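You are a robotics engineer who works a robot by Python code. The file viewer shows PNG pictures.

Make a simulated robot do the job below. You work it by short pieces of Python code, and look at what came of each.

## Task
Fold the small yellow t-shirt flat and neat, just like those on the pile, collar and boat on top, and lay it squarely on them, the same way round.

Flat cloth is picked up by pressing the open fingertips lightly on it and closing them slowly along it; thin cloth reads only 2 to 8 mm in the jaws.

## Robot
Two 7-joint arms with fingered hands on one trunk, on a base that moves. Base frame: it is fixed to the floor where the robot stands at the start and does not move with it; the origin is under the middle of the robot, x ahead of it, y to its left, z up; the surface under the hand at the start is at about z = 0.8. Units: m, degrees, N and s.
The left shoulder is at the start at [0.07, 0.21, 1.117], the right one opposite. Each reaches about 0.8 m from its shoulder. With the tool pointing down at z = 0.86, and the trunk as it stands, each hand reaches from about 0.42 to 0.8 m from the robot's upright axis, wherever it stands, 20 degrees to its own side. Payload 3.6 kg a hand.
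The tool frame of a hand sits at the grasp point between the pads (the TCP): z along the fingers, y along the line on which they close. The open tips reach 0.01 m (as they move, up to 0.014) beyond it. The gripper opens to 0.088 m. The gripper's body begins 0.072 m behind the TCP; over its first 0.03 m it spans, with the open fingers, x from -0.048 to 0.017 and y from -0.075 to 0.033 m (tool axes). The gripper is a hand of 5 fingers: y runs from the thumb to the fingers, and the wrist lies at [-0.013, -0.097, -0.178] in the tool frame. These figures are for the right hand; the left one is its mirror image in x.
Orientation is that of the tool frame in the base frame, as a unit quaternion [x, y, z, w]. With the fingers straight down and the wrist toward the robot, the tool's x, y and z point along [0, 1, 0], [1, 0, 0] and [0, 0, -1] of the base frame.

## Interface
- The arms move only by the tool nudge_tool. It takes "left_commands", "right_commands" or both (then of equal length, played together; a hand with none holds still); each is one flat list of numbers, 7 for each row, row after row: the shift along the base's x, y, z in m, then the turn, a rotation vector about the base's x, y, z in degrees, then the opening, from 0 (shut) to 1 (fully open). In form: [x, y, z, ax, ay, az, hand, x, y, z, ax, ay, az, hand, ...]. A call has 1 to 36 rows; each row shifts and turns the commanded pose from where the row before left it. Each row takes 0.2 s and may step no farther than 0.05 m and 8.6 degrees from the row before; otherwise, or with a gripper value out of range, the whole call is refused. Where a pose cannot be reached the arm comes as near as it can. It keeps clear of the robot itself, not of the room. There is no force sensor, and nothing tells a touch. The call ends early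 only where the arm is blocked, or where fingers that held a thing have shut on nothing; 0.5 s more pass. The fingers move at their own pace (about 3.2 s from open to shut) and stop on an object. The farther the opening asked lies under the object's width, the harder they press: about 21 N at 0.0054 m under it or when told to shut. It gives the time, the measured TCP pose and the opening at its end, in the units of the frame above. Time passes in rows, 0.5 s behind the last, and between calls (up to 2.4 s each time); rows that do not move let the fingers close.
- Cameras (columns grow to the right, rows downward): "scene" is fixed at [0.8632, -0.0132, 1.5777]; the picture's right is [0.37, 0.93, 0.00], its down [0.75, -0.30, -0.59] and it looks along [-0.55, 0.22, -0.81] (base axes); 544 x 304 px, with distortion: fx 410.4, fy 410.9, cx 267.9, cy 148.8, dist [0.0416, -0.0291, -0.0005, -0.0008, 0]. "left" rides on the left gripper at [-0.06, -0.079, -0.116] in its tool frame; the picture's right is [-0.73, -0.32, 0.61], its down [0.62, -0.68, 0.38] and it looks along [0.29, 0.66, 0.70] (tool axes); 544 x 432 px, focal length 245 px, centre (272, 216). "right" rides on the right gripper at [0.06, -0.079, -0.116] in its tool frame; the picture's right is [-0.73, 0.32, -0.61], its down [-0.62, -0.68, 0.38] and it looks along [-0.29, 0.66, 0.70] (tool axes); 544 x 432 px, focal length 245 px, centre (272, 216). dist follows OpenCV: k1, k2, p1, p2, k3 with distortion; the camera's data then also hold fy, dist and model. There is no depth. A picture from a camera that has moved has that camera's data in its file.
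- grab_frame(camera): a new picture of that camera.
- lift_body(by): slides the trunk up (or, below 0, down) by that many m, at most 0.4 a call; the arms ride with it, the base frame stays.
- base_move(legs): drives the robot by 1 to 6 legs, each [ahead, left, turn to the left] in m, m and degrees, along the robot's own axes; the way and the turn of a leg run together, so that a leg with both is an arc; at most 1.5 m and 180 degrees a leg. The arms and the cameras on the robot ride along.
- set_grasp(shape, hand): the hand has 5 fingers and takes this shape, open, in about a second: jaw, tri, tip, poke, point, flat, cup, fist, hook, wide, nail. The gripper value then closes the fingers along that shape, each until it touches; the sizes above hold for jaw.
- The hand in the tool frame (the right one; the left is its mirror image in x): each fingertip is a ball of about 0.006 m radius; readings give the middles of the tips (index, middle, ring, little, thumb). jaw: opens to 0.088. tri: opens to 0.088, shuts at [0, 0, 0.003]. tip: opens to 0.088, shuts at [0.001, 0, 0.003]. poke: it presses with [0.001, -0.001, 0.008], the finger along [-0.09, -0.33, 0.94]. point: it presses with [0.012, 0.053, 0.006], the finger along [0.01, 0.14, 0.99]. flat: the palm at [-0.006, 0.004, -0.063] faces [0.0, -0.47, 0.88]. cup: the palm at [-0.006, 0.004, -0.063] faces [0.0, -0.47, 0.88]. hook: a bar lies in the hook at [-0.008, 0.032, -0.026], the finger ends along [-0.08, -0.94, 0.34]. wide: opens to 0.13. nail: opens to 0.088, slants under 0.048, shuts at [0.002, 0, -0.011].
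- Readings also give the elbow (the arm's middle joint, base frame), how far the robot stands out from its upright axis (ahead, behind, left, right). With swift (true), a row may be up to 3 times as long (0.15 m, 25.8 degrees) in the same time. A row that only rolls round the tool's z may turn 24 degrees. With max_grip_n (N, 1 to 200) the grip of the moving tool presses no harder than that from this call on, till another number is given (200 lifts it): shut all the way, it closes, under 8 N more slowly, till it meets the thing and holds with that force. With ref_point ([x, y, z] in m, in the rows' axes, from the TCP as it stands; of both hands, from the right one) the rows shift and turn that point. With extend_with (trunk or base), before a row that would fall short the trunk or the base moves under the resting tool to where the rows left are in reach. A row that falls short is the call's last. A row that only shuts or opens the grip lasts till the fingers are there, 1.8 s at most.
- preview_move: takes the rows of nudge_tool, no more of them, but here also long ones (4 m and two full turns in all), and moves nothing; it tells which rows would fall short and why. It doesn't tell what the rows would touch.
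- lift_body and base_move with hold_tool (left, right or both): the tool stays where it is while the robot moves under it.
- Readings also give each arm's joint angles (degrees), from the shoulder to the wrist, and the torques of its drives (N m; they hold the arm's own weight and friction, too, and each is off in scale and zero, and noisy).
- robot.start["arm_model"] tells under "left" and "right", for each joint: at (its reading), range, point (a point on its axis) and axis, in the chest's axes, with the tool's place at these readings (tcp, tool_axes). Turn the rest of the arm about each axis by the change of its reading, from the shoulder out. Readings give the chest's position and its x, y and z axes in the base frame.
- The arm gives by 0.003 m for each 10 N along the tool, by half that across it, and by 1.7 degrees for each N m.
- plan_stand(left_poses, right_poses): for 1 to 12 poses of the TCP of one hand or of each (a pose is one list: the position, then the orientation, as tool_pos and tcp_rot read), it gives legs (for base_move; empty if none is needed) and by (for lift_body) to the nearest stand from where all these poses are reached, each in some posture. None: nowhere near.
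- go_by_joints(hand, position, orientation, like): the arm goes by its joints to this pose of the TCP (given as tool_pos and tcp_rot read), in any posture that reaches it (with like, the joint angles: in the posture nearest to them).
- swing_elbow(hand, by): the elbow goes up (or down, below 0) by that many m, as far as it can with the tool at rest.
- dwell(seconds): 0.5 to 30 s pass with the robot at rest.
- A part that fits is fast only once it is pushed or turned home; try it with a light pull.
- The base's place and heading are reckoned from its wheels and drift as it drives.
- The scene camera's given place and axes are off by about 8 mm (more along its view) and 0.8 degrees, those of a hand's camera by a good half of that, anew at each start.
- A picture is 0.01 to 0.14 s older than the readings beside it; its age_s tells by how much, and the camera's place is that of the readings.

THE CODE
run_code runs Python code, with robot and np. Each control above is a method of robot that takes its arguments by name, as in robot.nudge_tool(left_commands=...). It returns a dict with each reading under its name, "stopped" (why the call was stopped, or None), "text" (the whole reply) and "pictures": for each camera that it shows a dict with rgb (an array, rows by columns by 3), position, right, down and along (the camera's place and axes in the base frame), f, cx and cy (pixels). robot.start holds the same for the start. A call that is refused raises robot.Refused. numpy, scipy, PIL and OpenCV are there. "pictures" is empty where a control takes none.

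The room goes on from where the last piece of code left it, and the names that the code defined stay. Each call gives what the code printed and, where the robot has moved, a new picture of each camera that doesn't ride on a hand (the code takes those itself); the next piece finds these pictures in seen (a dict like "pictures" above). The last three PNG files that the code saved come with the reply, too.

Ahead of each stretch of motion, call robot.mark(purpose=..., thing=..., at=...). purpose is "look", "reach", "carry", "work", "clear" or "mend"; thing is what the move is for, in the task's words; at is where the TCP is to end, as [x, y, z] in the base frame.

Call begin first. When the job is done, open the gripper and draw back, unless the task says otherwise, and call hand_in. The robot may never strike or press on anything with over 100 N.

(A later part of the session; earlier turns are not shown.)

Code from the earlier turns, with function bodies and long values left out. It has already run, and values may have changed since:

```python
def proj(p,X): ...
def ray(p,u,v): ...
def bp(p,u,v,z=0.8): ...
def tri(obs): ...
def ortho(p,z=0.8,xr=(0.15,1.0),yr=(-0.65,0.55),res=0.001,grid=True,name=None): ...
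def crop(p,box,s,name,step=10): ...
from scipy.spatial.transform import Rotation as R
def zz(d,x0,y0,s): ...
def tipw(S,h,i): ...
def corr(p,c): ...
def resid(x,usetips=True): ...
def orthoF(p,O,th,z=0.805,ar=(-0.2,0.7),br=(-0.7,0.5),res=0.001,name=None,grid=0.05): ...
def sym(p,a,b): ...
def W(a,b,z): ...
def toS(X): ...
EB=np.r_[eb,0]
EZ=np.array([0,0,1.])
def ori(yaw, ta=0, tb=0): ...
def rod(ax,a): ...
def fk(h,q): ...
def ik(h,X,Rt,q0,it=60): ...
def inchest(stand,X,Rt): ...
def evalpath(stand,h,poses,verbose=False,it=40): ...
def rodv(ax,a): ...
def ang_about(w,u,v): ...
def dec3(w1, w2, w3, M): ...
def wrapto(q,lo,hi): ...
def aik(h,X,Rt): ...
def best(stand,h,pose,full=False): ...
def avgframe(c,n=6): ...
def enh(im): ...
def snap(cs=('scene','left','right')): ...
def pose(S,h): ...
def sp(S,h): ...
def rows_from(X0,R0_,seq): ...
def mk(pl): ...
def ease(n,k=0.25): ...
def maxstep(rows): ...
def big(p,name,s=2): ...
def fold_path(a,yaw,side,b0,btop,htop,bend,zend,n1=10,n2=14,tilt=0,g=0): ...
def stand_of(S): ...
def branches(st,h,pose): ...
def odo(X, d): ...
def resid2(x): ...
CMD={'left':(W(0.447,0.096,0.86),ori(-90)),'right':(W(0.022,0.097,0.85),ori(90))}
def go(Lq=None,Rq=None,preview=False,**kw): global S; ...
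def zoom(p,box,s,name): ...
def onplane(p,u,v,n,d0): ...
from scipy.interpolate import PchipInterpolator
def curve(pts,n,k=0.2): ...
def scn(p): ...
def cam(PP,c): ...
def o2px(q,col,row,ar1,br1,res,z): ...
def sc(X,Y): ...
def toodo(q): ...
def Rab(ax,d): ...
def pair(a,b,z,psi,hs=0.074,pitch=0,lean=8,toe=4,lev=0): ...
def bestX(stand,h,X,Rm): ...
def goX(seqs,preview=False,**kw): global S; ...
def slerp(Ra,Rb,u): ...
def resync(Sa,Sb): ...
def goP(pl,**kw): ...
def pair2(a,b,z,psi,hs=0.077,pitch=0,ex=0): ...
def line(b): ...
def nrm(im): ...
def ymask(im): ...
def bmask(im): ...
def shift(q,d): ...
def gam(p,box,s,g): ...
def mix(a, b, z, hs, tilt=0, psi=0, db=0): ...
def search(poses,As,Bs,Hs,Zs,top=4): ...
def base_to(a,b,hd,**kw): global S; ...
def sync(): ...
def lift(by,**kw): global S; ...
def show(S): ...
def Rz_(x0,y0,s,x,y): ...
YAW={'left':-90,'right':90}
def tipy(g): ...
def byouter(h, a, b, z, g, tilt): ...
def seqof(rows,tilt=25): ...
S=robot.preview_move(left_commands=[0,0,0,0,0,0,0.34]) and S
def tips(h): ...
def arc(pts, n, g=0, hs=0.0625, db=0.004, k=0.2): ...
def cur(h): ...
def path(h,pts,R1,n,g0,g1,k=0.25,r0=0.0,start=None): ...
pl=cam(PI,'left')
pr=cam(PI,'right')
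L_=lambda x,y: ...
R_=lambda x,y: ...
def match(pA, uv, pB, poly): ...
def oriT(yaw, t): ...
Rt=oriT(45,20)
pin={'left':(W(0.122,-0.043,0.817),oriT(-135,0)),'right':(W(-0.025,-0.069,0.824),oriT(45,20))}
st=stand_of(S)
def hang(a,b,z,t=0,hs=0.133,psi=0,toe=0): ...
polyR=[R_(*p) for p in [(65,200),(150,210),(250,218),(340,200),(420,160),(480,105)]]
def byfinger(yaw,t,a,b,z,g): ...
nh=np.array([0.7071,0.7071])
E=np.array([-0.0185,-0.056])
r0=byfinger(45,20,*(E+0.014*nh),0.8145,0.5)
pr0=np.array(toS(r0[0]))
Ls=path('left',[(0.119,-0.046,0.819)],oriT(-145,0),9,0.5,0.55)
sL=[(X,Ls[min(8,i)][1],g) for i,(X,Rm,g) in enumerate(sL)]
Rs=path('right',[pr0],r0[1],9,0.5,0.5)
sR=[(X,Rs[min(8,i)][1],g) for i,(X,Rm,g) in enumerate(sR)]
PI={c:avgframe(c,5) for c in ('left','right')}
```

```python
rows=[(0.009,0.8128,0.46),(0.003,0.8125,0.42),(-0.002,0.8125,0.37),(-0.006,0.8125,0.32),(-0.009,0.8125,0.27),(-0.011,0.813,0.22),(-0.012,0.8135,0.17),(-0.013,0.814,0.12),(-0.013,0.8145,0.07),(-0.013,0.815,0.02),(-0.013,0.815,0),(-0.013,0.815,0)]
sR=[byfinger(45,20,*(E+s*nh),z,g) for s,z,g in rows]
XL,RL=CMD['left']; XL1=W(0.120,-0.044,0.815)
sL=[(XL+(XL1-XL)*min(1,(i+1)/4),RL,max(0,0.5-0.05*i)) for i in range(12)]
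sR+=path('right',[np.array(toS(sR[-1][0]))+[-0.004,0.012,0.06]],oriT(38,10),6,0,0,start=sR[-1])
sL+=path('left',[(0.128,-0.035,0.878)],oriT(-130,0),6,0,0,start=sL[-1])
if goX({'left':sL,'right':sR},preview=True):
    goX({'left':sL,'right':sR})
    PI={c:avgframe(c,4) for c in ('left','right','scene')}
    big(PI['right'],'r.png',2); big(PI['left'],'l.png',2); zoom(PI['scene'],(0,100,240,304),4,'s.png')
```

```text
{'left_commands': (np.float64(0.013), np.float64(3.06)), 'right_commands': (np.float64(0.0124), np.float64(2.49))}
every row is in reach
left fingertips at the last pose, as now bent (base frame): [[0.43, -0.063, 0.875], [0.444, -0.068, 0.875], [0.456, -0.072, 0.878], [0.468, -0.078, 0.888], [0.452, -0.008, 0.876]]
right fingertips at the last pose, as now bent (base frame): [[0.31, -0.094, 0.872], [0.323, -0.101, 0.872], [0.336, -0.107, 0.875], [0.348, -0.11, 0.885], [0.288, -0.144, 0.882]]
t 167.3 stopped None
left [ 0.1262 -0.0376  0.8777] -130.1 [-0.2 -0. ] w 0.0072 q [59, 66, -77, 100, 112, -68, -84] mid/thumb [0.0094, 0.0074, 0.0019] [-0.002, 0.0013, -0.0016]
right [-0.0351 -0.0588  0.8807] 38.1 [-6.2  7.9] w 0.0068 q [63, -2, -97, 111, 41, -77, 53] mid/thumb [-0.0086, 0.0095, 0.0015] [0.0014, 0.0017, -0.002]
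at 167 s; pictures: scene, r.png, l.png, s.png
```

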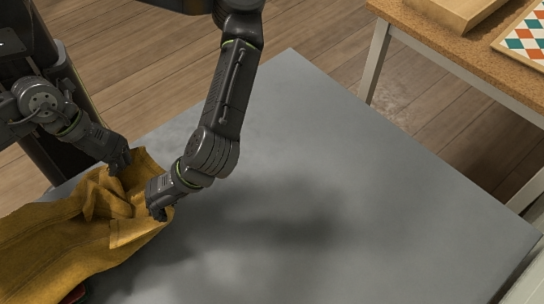

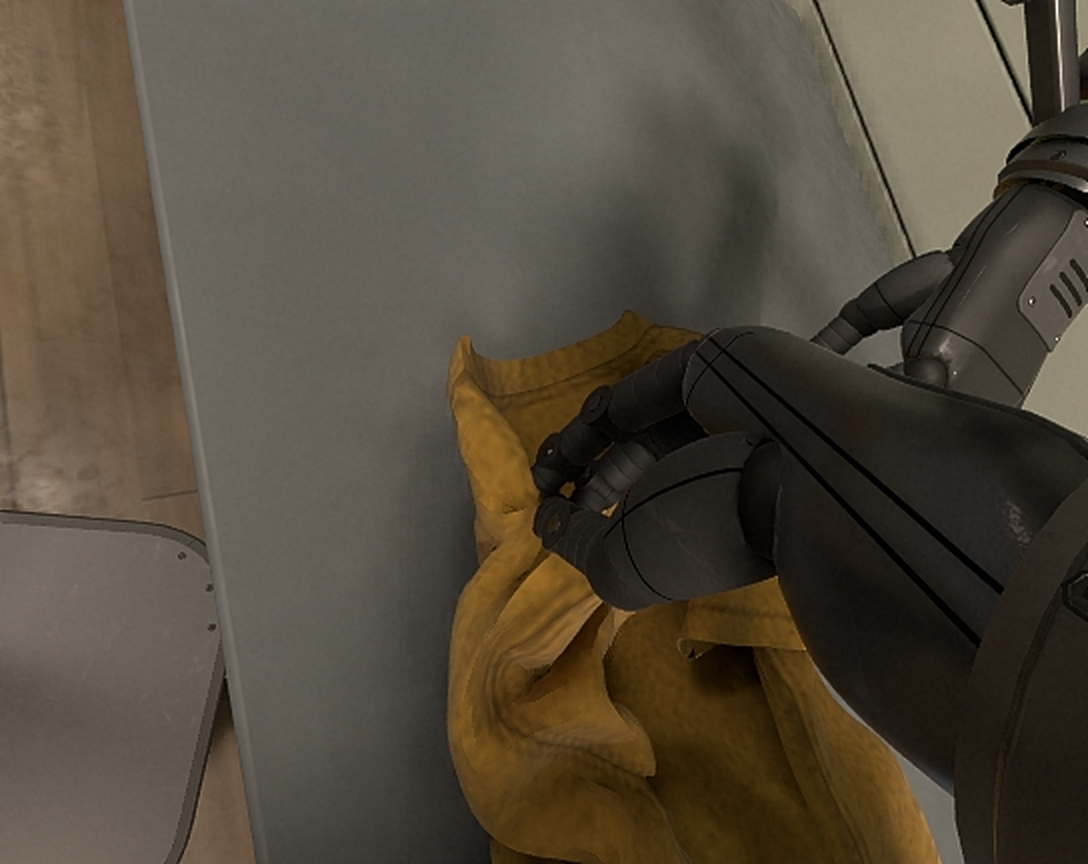

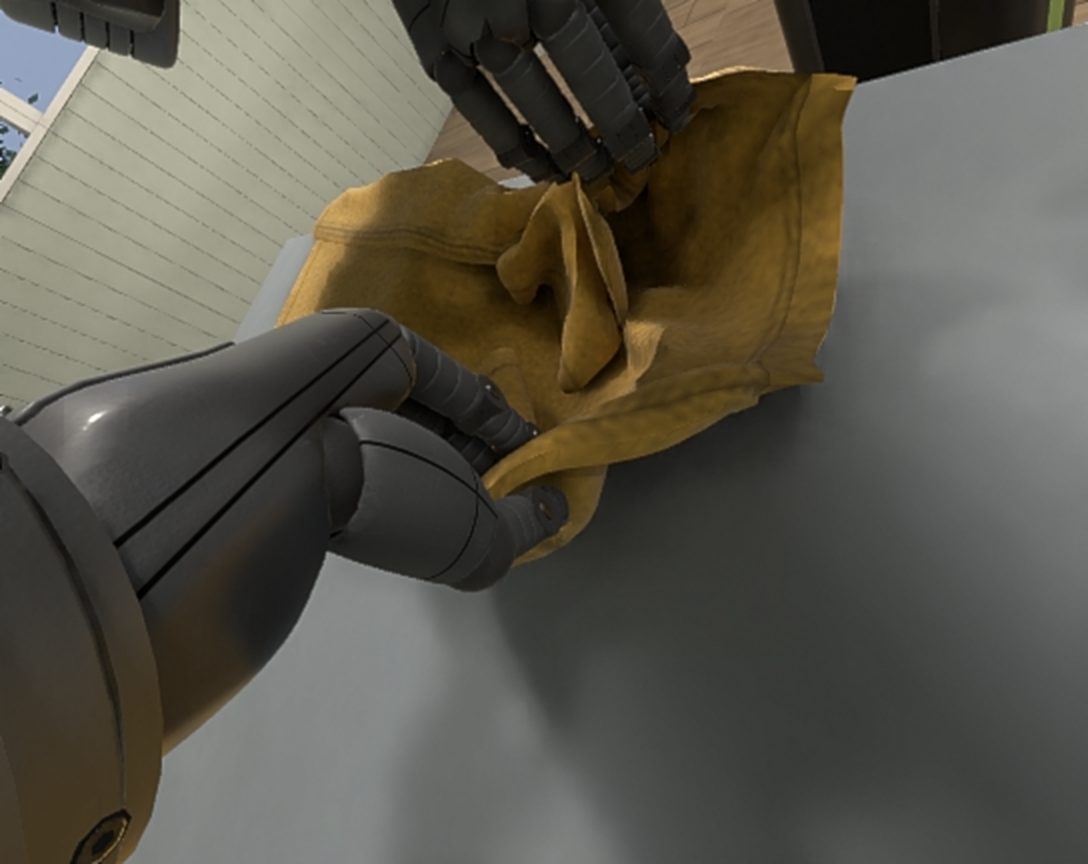

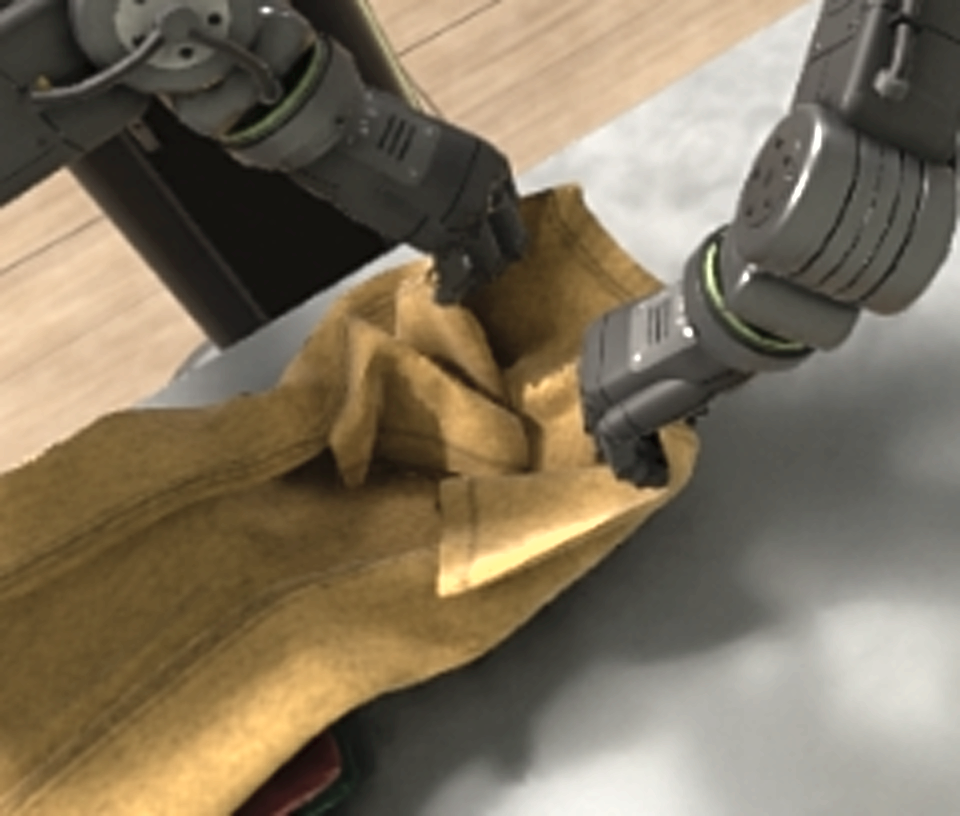

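```python
def hang2(a,b,z,psi,hs,tL,tR,t=0):
    Rp=Rab(EZ,psi); return {'left':(W(a,b,z)+Rp@EB*hs,oriT(psi-tL,t)),'right':(W(a,b,z)-Rp@EB*hs,oriT(psi+tR,t))}
keys=[(0.046,-0.048,0.879,-82.5,0.0815,47.5,120,4),(0.06,-0.06,1.0,-65,0.10,35,85,0),(0.06,-0.06,1.12,-45,0.115,22,50,-5),(0.02,-0.02,1.23,-20,0.122,14,25,-8),(-0.03,0.03,1.29,0,0.123,10,10,-10)]
st=stand_of(S)
for stx in [st,(-0.5,0.03,0,1.207),(-0.5,0.0,-5,1.207),(-0.5,0.05,-10,1.207)]:
    print(np.round(stx,2),[[f'{m}j{j}' for m,j in [bestX(stx,h,*hang2(*k)[h]) for h in YAW]] for k in keys])
```

```text
[ -0.35  -0.1  -23.25   1.21] [['26j6', '19j2'], ['24j6', '15j4'], ['14j6', '13j4'], ['-7j6', '20j6'], ['-23j1', '18j6']]
[-0.5   0.03  0.    1.21] [['-99j0', '30j4'], ['-99j0', '17j4'], ['28j5', '15j4'], ['32j6', '19j6'], ['16j6', '16j1']]
[-0.5   0.   -5.    1.21] [['-99j0', '35j6'], ['-99j0', '22j4'], ['29j6', '20j4'], ['30j6', '22j6'], ['11j6', '20j1']]
[ -0.5    0.05 -10.     1.21] [['-99j0', '37j6'], ['-99j0', '25j4'], ['33j5', '24j4'], ['28j6', '24j1'], ['10j1', '23j1']]
at 167 s; pictures: none, as the robot has not moved
```

```python
def hseq(keys,n,g=0,k=0.2,first=True):
    K=np.array(keys,float); d=np.r_[0,np.cumsum(np.linalg.norm(np.diff(K[:,:3],axis=0),axis=1))]; d/=d[-1]
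    u=ease(n,k); Q=PchipInterpolator(d,K)(u); out={'left':[],'right':[]}
    p0=hang2(*K[0])
    for q,ui in zip(Q,u):
        p=hang2(*q); w=max(0,1-ui*2.5) if first else 0
        for h in out:
            dX=CMD[h][0]-p0[h][0]; dR=R.from_matrix(CMD[h][1]@p0[h][1].T).as_rotvec()
            out[h].append((p[h][0]+dX*w,R.from_rotvec(dR*w).as_matrix()@p[h][1],g))
    return out
s1=hseq(keys[:3],13)
if goX(s1,preview=True):
    robot.mark(purpose='mend',thing='small yellow t-shirt',at=[float(x) for x in hang2(*keys[-1])['right'][0]])
    goX(s1)
    PI={c:avgframe(c,3) for c in ('left','right','scene')}
    big(PI['right'],'r.png',2); big(PI['left'],'l.png',2); big(PI['scene'],'s.png',2)
```

```text
{'left_commands': (np.float64(0.0234), np.float64(6.18)), 'right_commands': (np.float64(0.0234), np.float64(3.89))}
every row is in reach
left fingertips at the last pose, as now bent (base frame): [[0.439, 0.008, 1.117], [0.446, 0.022, 1.119], [0.453, 0.033, 1.121], [0.463, 0.042, 1.131], [0.432, 0.019, 1.121]]
right fingertips at the last pose, as now bent (base frame): [[0.353, -0.18, 1.118], [0.36, -0.196, 1.119], [0.363, -0.21, 1.12], [0.369, -0.221, 1.131], [0.348, -0.191, 1.122]]
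t 170.6 stopped None
left [0.1407 0.0192 1.1198] -66.9 [-4.7 -2. ] w 0.0065 q [80, 95, -63, 125, 109, -62, -13] mid/thumb [0.009, 0.0085, 0.0017] [0.0, 0.0017, -0.0012]
right [-0.0215 -0.1425  1.1207] 5.0 [ 0.4 -5. ] w 0.0068 q [126, 9, -95, 132, 74, -72, 103] mid/thumb [-0.0086, 0.0095, 0.0015] [0.0, 0.0022, -0.0024]
at 172 s; pictures: scene, r.png, l.png, s.png
```

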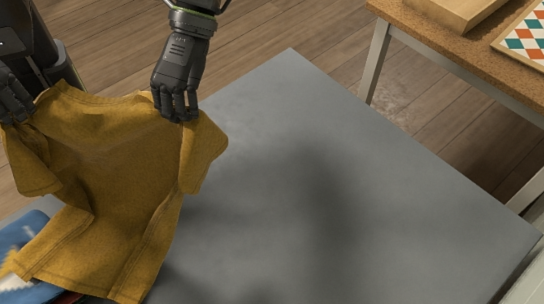

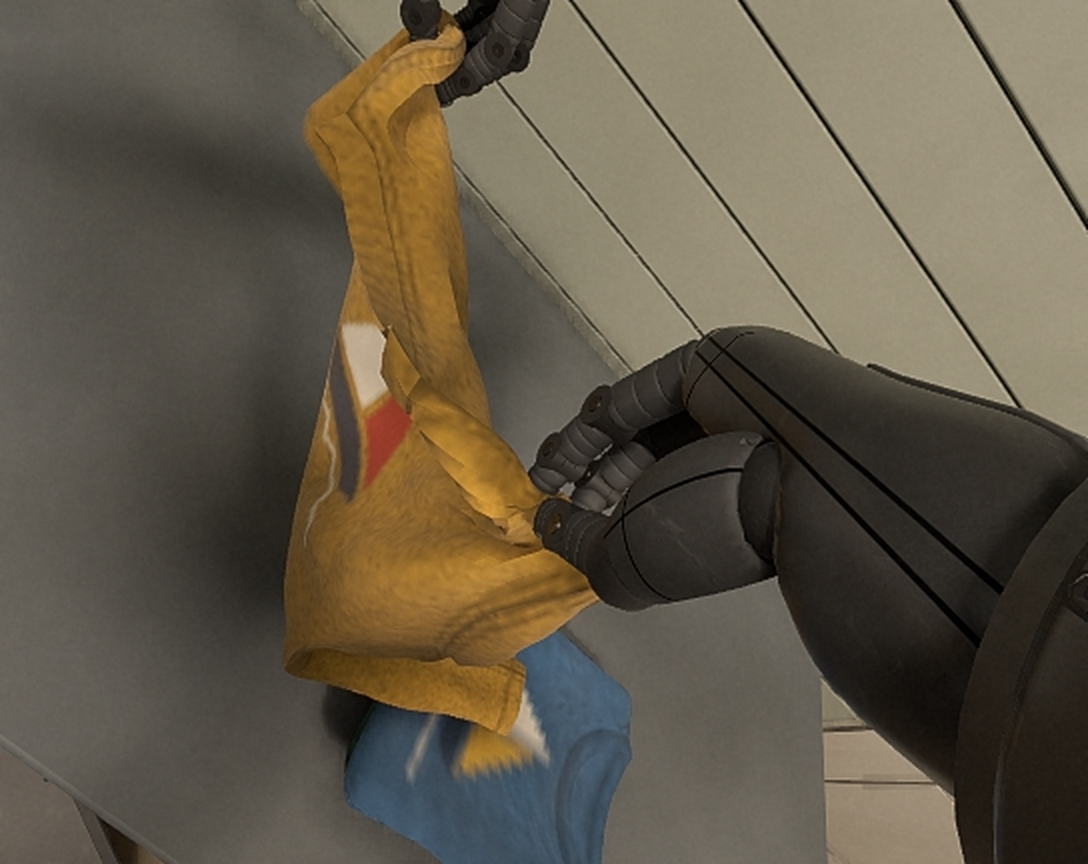

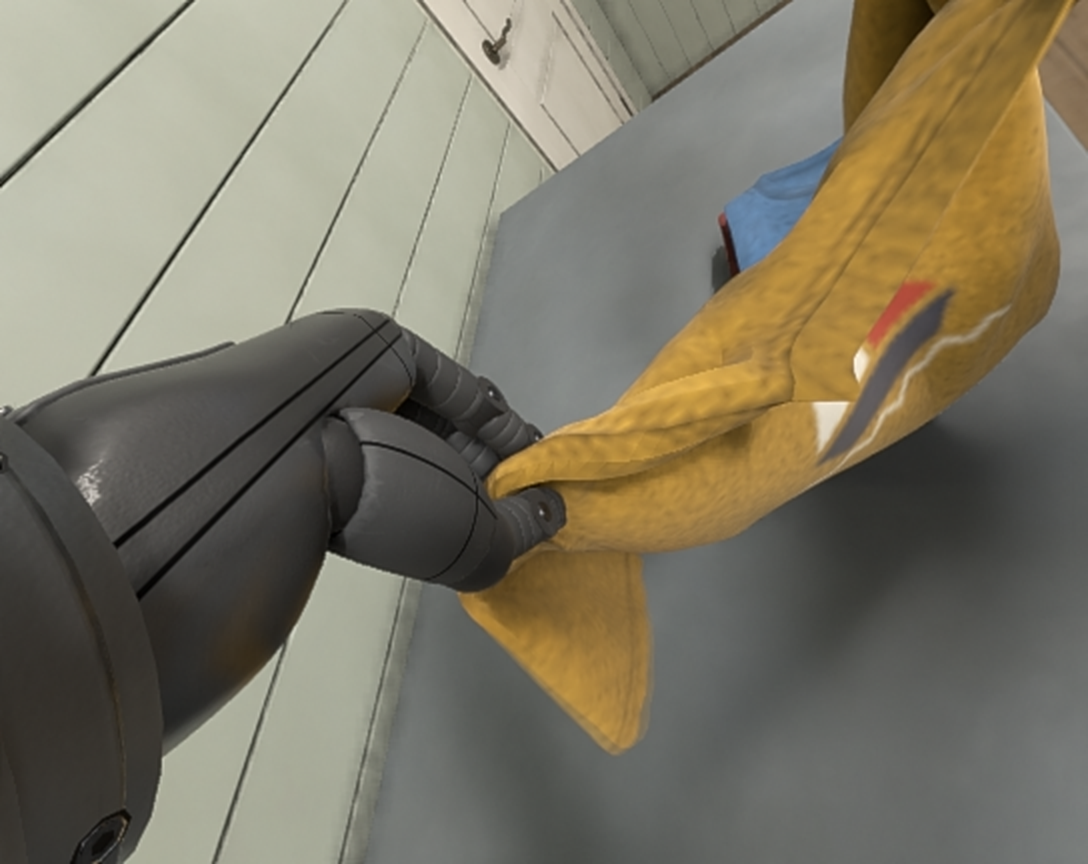

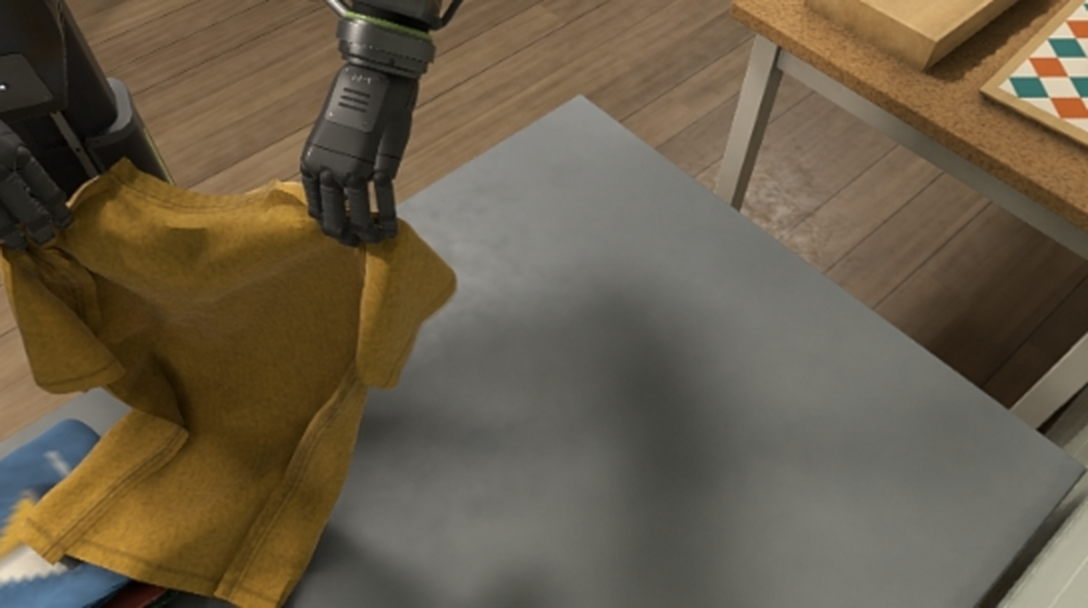

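```python
base_to(-0.505,0.03,0,hold_tool='both')
s2=hseq(keys[2:],11)
ok=goX(s2,preview=True)
```

```text
leg [-0.18   0.101] 23.2
t 177.0 stopped None
left [0.145  0.02   1.1202] -66.5 [-4.6 -2.1] w 0.0065 q [89, 13, -68, 55, 95, -69, -28] mid/thumb [0.009, 0.0085, 0.0017] [-0.0003, 0.0013, -0.0009]
right [-0.0161 -0.1432  1.1202] 5.2 [ 0.3 -5. ] w 0.0068 q [126, 56, -113, 128, 70, -67, 72] mid/thumb [-0.0086, 0.0095, 0.0015] [0.0, 0.0022, -0.0024]
[-0.499  0.027 -0.15   1.206]
{'left_commands': (np.float64(0.0319), np.float64(6.18)), 'right_commands': (np.float64(0.0221), np.float64(1.45))}
every row is in reach
left fingertips at the last pose, as now bent (base frame): [[0.236, 0.077, 1.288], [0.23, 0.09, 1.29], [0.222, 0.102, 1.291], [0.22, 0.115, 1.301], [0.224, 0.078, 1.291]]
right fingertips at the last pose, as now bent (base frame): [[0.323, -0.135, 1.289], [0.332, -0.15, 1.29], [0.337, -0.164, 1.29], [0.343, -0.175, 1.301], [0.321, -0.146, 1.292]]
at 177 s; pictures: scene
```

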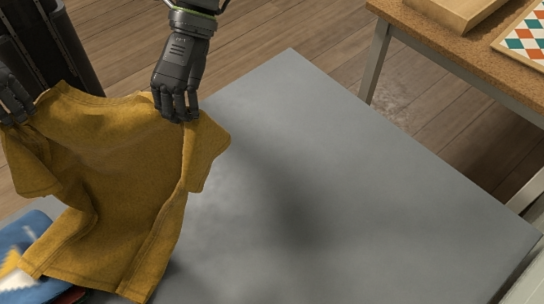

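```python
goX(s2)
PI={c:avgframe(c,3) for c in ('left','right','scene')}
big(PI['right'],'r.png',2); big(PI['left'],'l.png',2); big(PI['scene'],'s.png',2)
```

```text
t 181.6 stopped None
left [-0.0303  0.155   1.2905] -9.9 [ -1.7 -10.1] w 0.0049 q [140, 47, -101, 115, 91, -75, 60] mid/thumb [0.0092, 0.0088, 0.0019] [0.0006, 0.0012, -0.0007]
right [-0.0307 -0.0909  1.2898] 10.0 [  1.5 -10.1] w 0.0068 q [146, 45, -107, 115, 94, -71, 61] mid/thumb [-0.0086, 0.0095, 0.0015] [0.0, 0.0022, -0.0024]
at 183 s; pictures: scene, r.png, l.png, s.png
```

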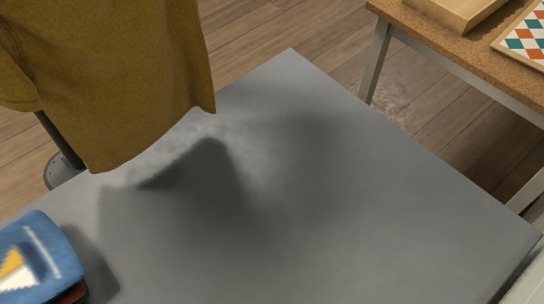

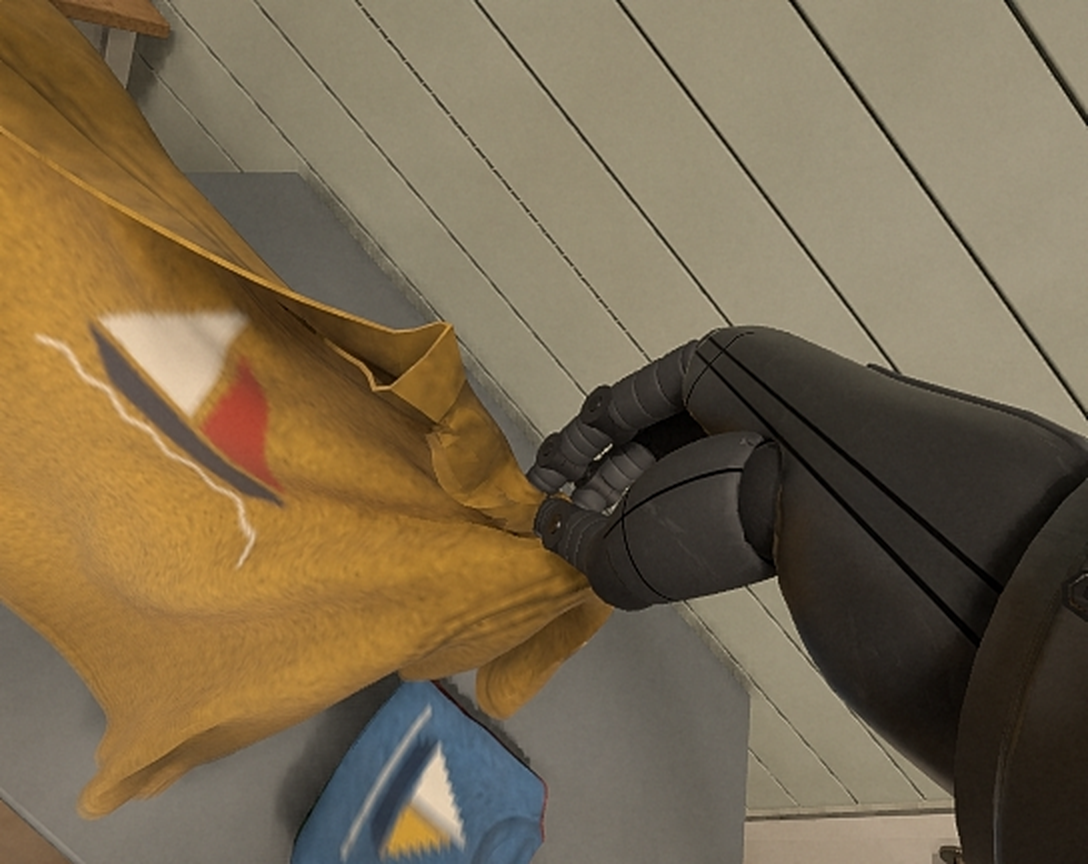

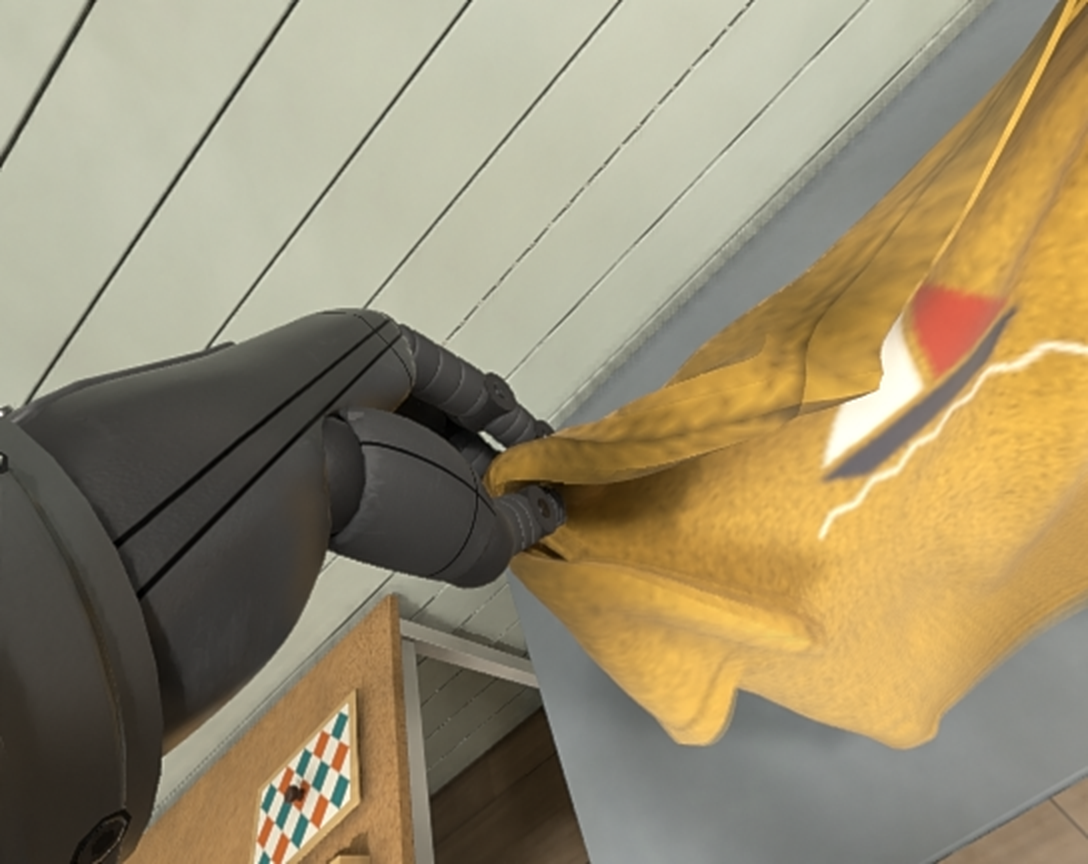

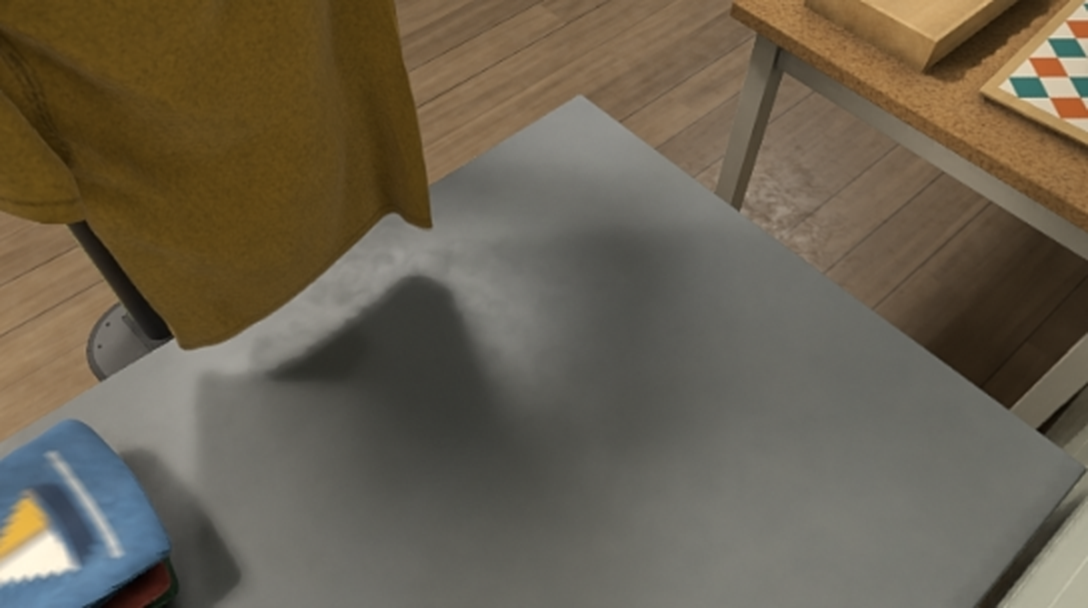

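```python
pl=cam(PI,'left'); pr=cam(PI,'right'); ps=cam(PI,'scene')
for k,obs in [('left corner',[(ps,215,113.5),(pl,368,344)]),('left bulge',[(ps,197,106),(pl,460,373)]),('right corner',[(ps,93,174),(pr,45,408)])]:
    X,e=tri(obs); print(k,np.round(toS(X),3),np.round(e,4))
for uv in [(93,174),(115,170),(140,152),(170,127),(197,106),(215,113.5)]: print(uv,np.round(toS(bp(ps,*uv,0.85)),3))
print('right cam',np.round(toS(bp(pr,45,408,0.85)),3),np.round(toS(bp(pr,80,395,0.85)),3))
zoom(PI['right'],(0,250,330,432),3,'r1.png'); zoom(PI['left'],(240,230,544,400),3,'l1.png')
```

```text
left corner [0.034 0.196 0.903] [0.0386 0.0386]
left bulge [-0.048  0.158  0.855] [0.0053 0.0053]
right corner [-0.098 -0.092  0.794] [0.011 0.011]
(93, 174) [-0.057 -0.108  0.85 ]
(115, 170) [-0.033 -0.071  0.85 ]
(140, 152) [-0.035 -0.007  0.85 ]
(170, 127) [-0.045  0.082  0.85 ]
(197, 106) [-0.051  0.166  0.85 ]
(215, 113.5) [-0.003  0.181  0.85 ]
right cam [-0.1   -0.078  0.85 ] [-0.069 -0.102  0.85 ]
at 183 s; pictures: r1.png, l1.png
```

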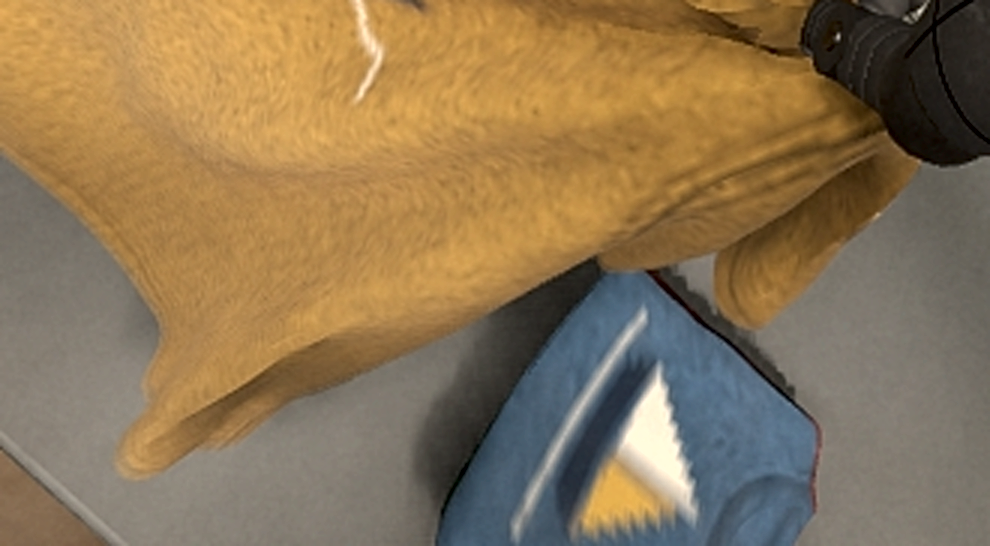

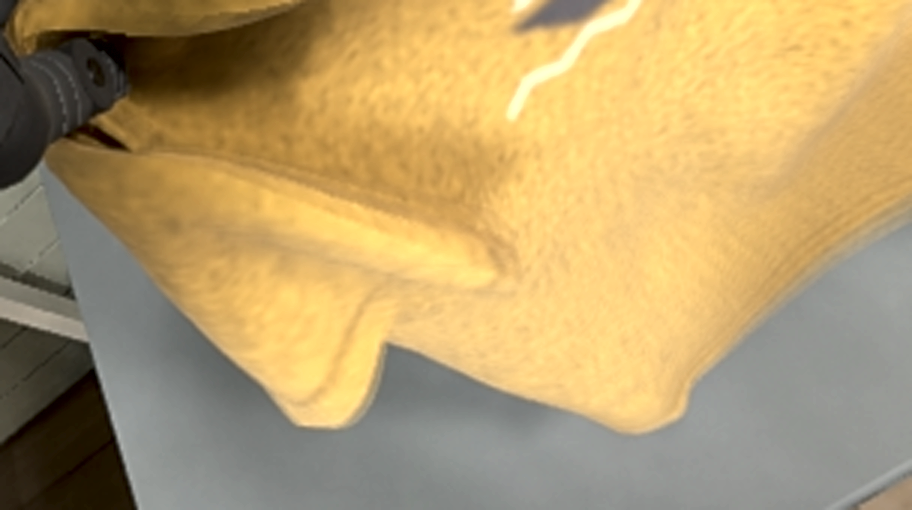

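```python
k1=[(-0.03,0.032,1.29,0,0.123,10,10,-10),(0.0,0.032,1.245,0,0.126,10,10,-10),(0.06,0.032,1.195,0,0.127,12,12,-8),(0.135,0.032,1.13,0,0.127,15,15,-5),(0.215,0.032,1.055,0,0.127,20,20,0)]
k2=[k1[-1],(0.31,0.032,0.955,0,0.127,20,20,0),(0.385,0.032,0.878,0,0.127,20,20,3),(0.435,0.032,0.82,0,0.127,20,20,5)]
st=stand_of(S)
print([[f'{m}j{j}' for m,j in [bestX(st,h,*hang2(*k)[h]) for h in YAW]] for k in k1])
for stx in [(-0.265,0.03,0,1.207),(-0.254,0.147,-45.5,1.207),(-0.254,0.147,-45.5,1.117),(-0.254,0.1,-30,1.207),(-0.254,0.1,-30,1.117)]:
    print(np.round(stx,2),[[f'{m}j{j}' for m,j in [bestX(stx,h,*hang2(*k)[h]) for h in YAW]] for k in k2])
def two(aL,aR,b,z,t=0,yl=-90,yr=90): return {'left':(W(aL,b,z),ori(yl,t)),'right':(W(aR,b,z),ori(yr,t))}
c0=0.032
FP=[two(0.435,0.06,c0+0.08,0.81),two(0.435,0.06,c0-0.08,0.81),two(0.435,0.06,c0-0.06,1.0),two(0.435,0.06,c0+0.06,1.0),two(0.435,0.06,c0+0.09,0.82,-15),two(0.435,0.06,c0-0.09,0.82,15)]
search(FP,[-0.28,-0.254,-0.23],[0.05,0.1,0.147,0.2],[-25,-35,-45,-55],[1.207,1.16,1.117],top=12)
```

```text
[['16j6', '17j1'], ['22j6', '22j6'], ['26j6', '26j3'], ['31j3', '31j3'], ['34j6', '34j6']]
[-0.26  0.03  0.    1.21] [['19j4', '19j4'], ['35j6', '35j3'], ['41j6', '41j6'], ['12j4', '11j4']]
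[ -0.25   0.15 -45.5    1.21] [['-99j0', '27j2'], ['11j6', '2j2'], ['34j6', '-99j0'], ['44j6', '-99j0']]
[ -0.25   0.15 -45.5    1.12] [['-99j0', '26j2'], ['1j6', '3j2'], ['17j6', '-99j0'], ['33j6', '-99j0']]
[ -0.25   0.1  -30.     1.21] [['-99j0', '38j6'], ['18j4', '29j2'], ['36j6', '-99j0'], ['44j6', '-99j0']]
[ -0.25   0.1  -30.     1.12] [['-2j1', '35j6'], ['14j6', '29j2'], ['27j6', '-99j0'], ['35j3', '-99j0']]
   19 (-0.23, 0.147, -35, 1.117) ['34j6', '35j6', '24j6', '21j6', '30j5', '23j4', '30j2', '34j6', '25j6', '31j4', '19j6', '31j5']
   18 (-0.23, 0.2, -45, 1.16) ['39j6', '37j4', '29j3', '25j6', '34j6', '21j4', '27j6', '31j3', '22j5', '30j2', '18j2', '21j5']
   18 (-0.23, 0.2, -45, 1.117) ['37j6', '37j6', '26j3', '21j6', '34j6', '26j6', '27j2', '30j6', '18j6', '26j6', '18j2', '20j6']
   14 (-0.23, 0.05, -25, 1.16) ['27j6', '31j6', '24j5', '20j6', '20j5', '21j4', '25j2', '30j4', '20j4', '27j2', '14j2', '32j4']
   14 (-0.23, 0.1, -35, 1.207) ['34j6', '32j4', '31j5', '26j3', '26j6', '22j4', '24j2', '38j6', '29j4', '26j2', '14j6', '38j6']
   13 (-0.23, 0.05, -25, 1.117) ['27j6', '31j6', '20j6', '16j6', '21j6', '24j3', '25j2', '25j4', '22j4', '28j2', '13j2', '28j4']
   13 (-0.23, 0.1, -35, 1.16) ['33j5', '36j6', '28j3', '22j6', '27j6', '29j6', '24j2', '37j6', '29j4', '26j2', '13j2', '37j5']
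   13 (-0.23, 0.1, -35, 1.117) ['32j5', '36j5', '24j6', '18j6', '27j5', '27j6', '23j2', '34j4', '29j6', '26j2', '13j2', '36j6']
   12 (-0.254, 0.1, -35, 1.16) ['29j6', '28j4', '24j5', '21j6', '23j6', '13j4', '22j2', '37j3', '32j5', '24j2', '12j2', '34j5']
   12 (-0.23, 0.147, -35, 1.16) ['35j6', '31j4', '28j6', '24j6', '30j6', '12j4', '30j2', '36j6', '30j4', '30j4', '20j2', '32j6']
   12 (-0.23, 0.147, -45, 1.207) ['37j6', '40j4', '32j6', '26j6', '30j6', '31j4', '21j2', '33j6', '30j5', '23j2', '12j2', '28j6']
   11 (-0.254, 0.1, -35, 1.117) ['28j6', '30j6', '20j6', '17j6', '23j6', '23j6', '21j2', '36j6', '28j6', '24j2', '11j2', '33j6']
at 183 s; pictures: none, as the robot has not moved
```

```python
s1=hseq(k1,13)
if goX(s1,preview=True):
    robot.mark(purpose='mend',thing='small yellow t-shirt',at=[float(x) for x in hang2(*k2[-1])['right'][0]])
    goX(s1)
    PI={c:avgframe(c,3) for c in ('left','right','scene')}
    big(PI['right'],'r.png',2); big(PI['left'],'l.png',2); big(PI['scene'],'s.png',2)
```

```text
{'left_commands': (np.float64(0.0315), np.float64(2.01)), 'right_commands': (np.float64(0.0315), np.float64(2.01))}
every row is in reach
left fingertips at the last pose, as now bent (base frame): [[0.456, 0.173, 1.051], [0.454, 0.191, 1.053], [0.449, 0.203, 1.055], [0.45, 0.216, 1.065], [0.447, 0.18, 1.056]]
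right fingertips at the last pose, as now bent (base frame): [[0.547, -0.041, 1.052], [0.559, -0.054, 1.053], [0.565, -0.067, 1.054], [0.575, -0.076, 1.065], [0.548, -0.052, 1.057]]
t 186.6 stopped None
left [0.2142 0.1614 1.0551] -20.2 [-0.1 -0. ] w 0.0046 q [100, 23, -106, 55, 96, -49, 14] mid/thumb [0.0092, 0.0088, 0.0019] [0.0006, 0.0012, -0.0007]
right [ 0.2146 -0.0927  1.0547] 19.9 [-0.2  0.1] w 0.0068 q [102, 21, -110, 55, 98, -48, 15] mid/thumb [-0.0086, 0.0095, 0.0015] [0.0, 0.0022, -0.0024]
at 187 s; pictures: scene, r.png, l.png, s.png
```

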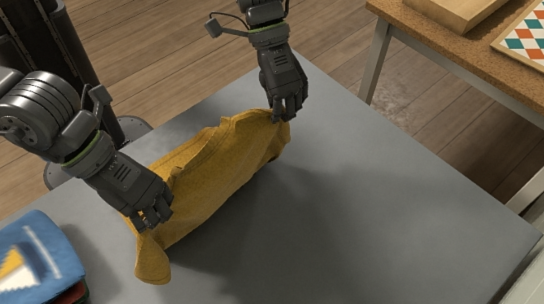

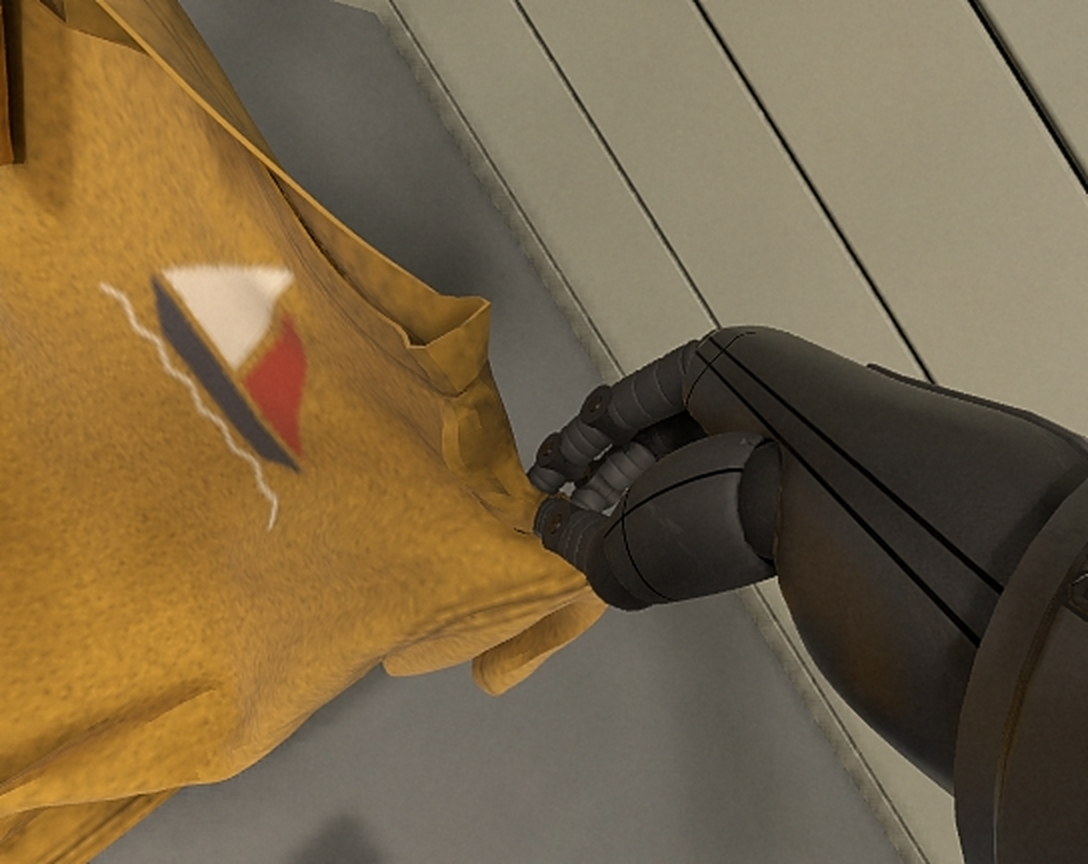

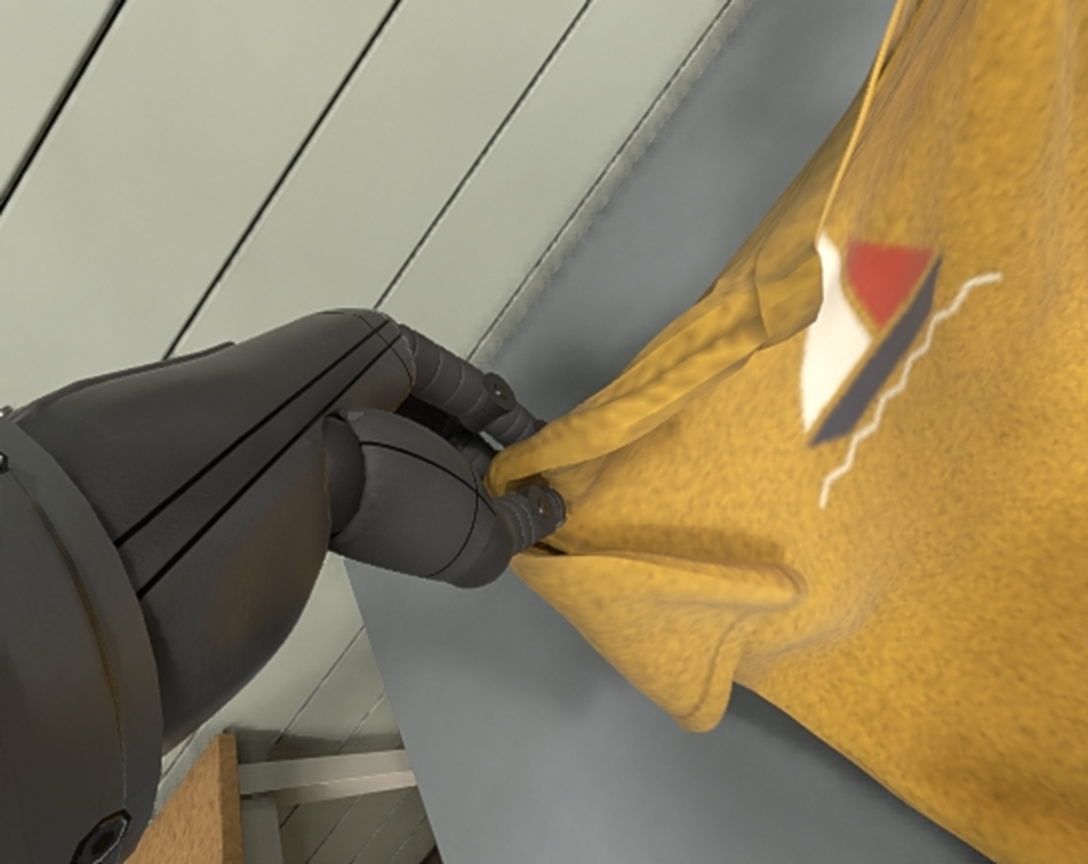

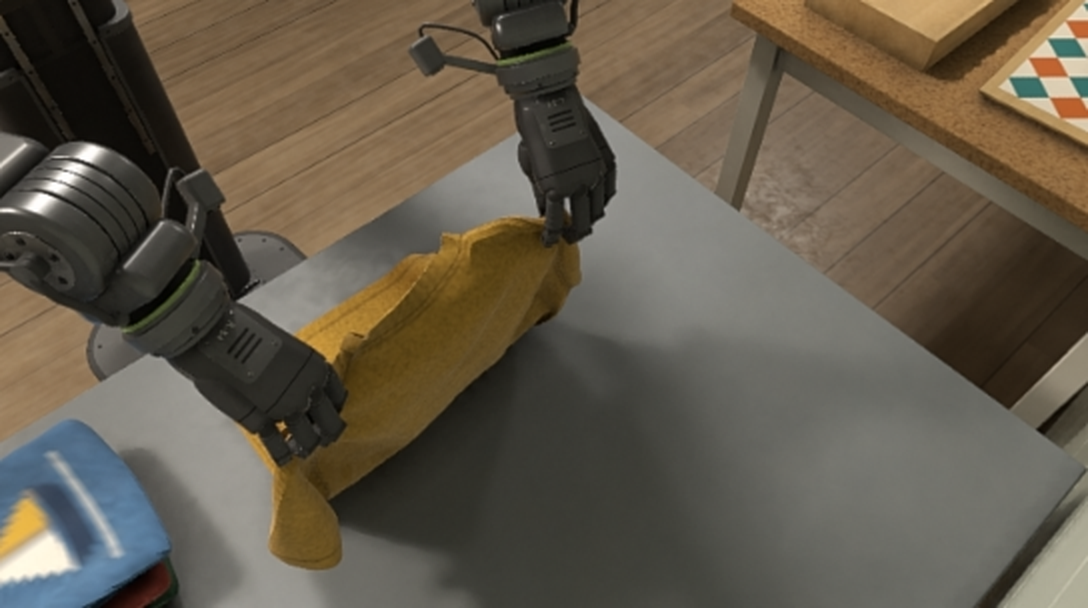

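```python
base_to(-0.252,0.03,0,hold_tool='both')
k2=[(0.215,0.033,1.055,0,0.127,20,20,0),(0.315,0.033,0.96,0,0.129,18,18,0),(0.39,0.033,0.882,0,0.13,15,15,2),(0.44,0.033,0.823,0,0.13,15,15,4)]
s2=hseq(k2,13)
if goX(s2,preview=True):
    goX(s2)
    PI={c:avgframe(c,3) for c in ('left','right','scene')}
    big(PI['right'],'r.png',2); big(PI['left'],'l.png',2); big(PI['scene'],'s.png',2)
```

```text
leg [0.246 0.002] 0.1
t 192.9 stopped None
left [0.2072 0.1604 1.0555] -20.2 [-0.2 -0.2] w 0.0046 q [118, 52, -116, 128, 67, -57, 65] mid/thumb [0.0092, 0.0088, 0.0019] [0.0006, 0.0012, -0.0007]
right [ 0.206  -0.0937  1.0551] 19.8 [-0.2  0.1] w 0.0068 q [122, 49, -121, 128, 67, -54, 68] mid/thumb [-0.0086, 0.0095, 0.0015] [0.0, 0.0022, -0.0024]
[-0.261  0.032 -0.05   1.207]
{'left_commands': (np.float64(0.0309), np.float64(1.25)), 'right_commands': (np.float64(0.031), np.float64(1.25))}
every row is in reach
left fingertips at the last pose, as now bent (base frame): [[0.664, 0.263, 0.818], [0.661, 0.281, 0.82], [0.654, 0.293, 0.822], [0.655, 0.306, 0.832], [0.654, 0.27, 0.824]]
right fingertips at the last pose, as now bent (base frame): [[0.757, 0.043, 0.819], [0.768, 0.029, 0.82], [0.773, 0.016, 0.822], [0.783, 0.007, 0.832], [0.757, 0.032, 0.825]]
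t 197.1 stopped None
left [0.4409 0.1628 0.823 ] -15.0 [1.  3.9] w 0.0046 q [75, 11, -108, 33, 92, -34, 13] mid/thumb [0.0092, 0.0088, 0.0019] [0.0006, 0.0012, -0.0007]
right [ 0.4409 -0.0973  0.8225] 14.9 [-1.1  3.5] w 0.0068 q [77, 11, -112, 34, 95, -32, 14] mid/thumb [-0.0086, 0.0095, 0.0015] [0.001, 0.003, -0.002]
at 198 s; pictures: scene, r.png, l.png, s.png
```

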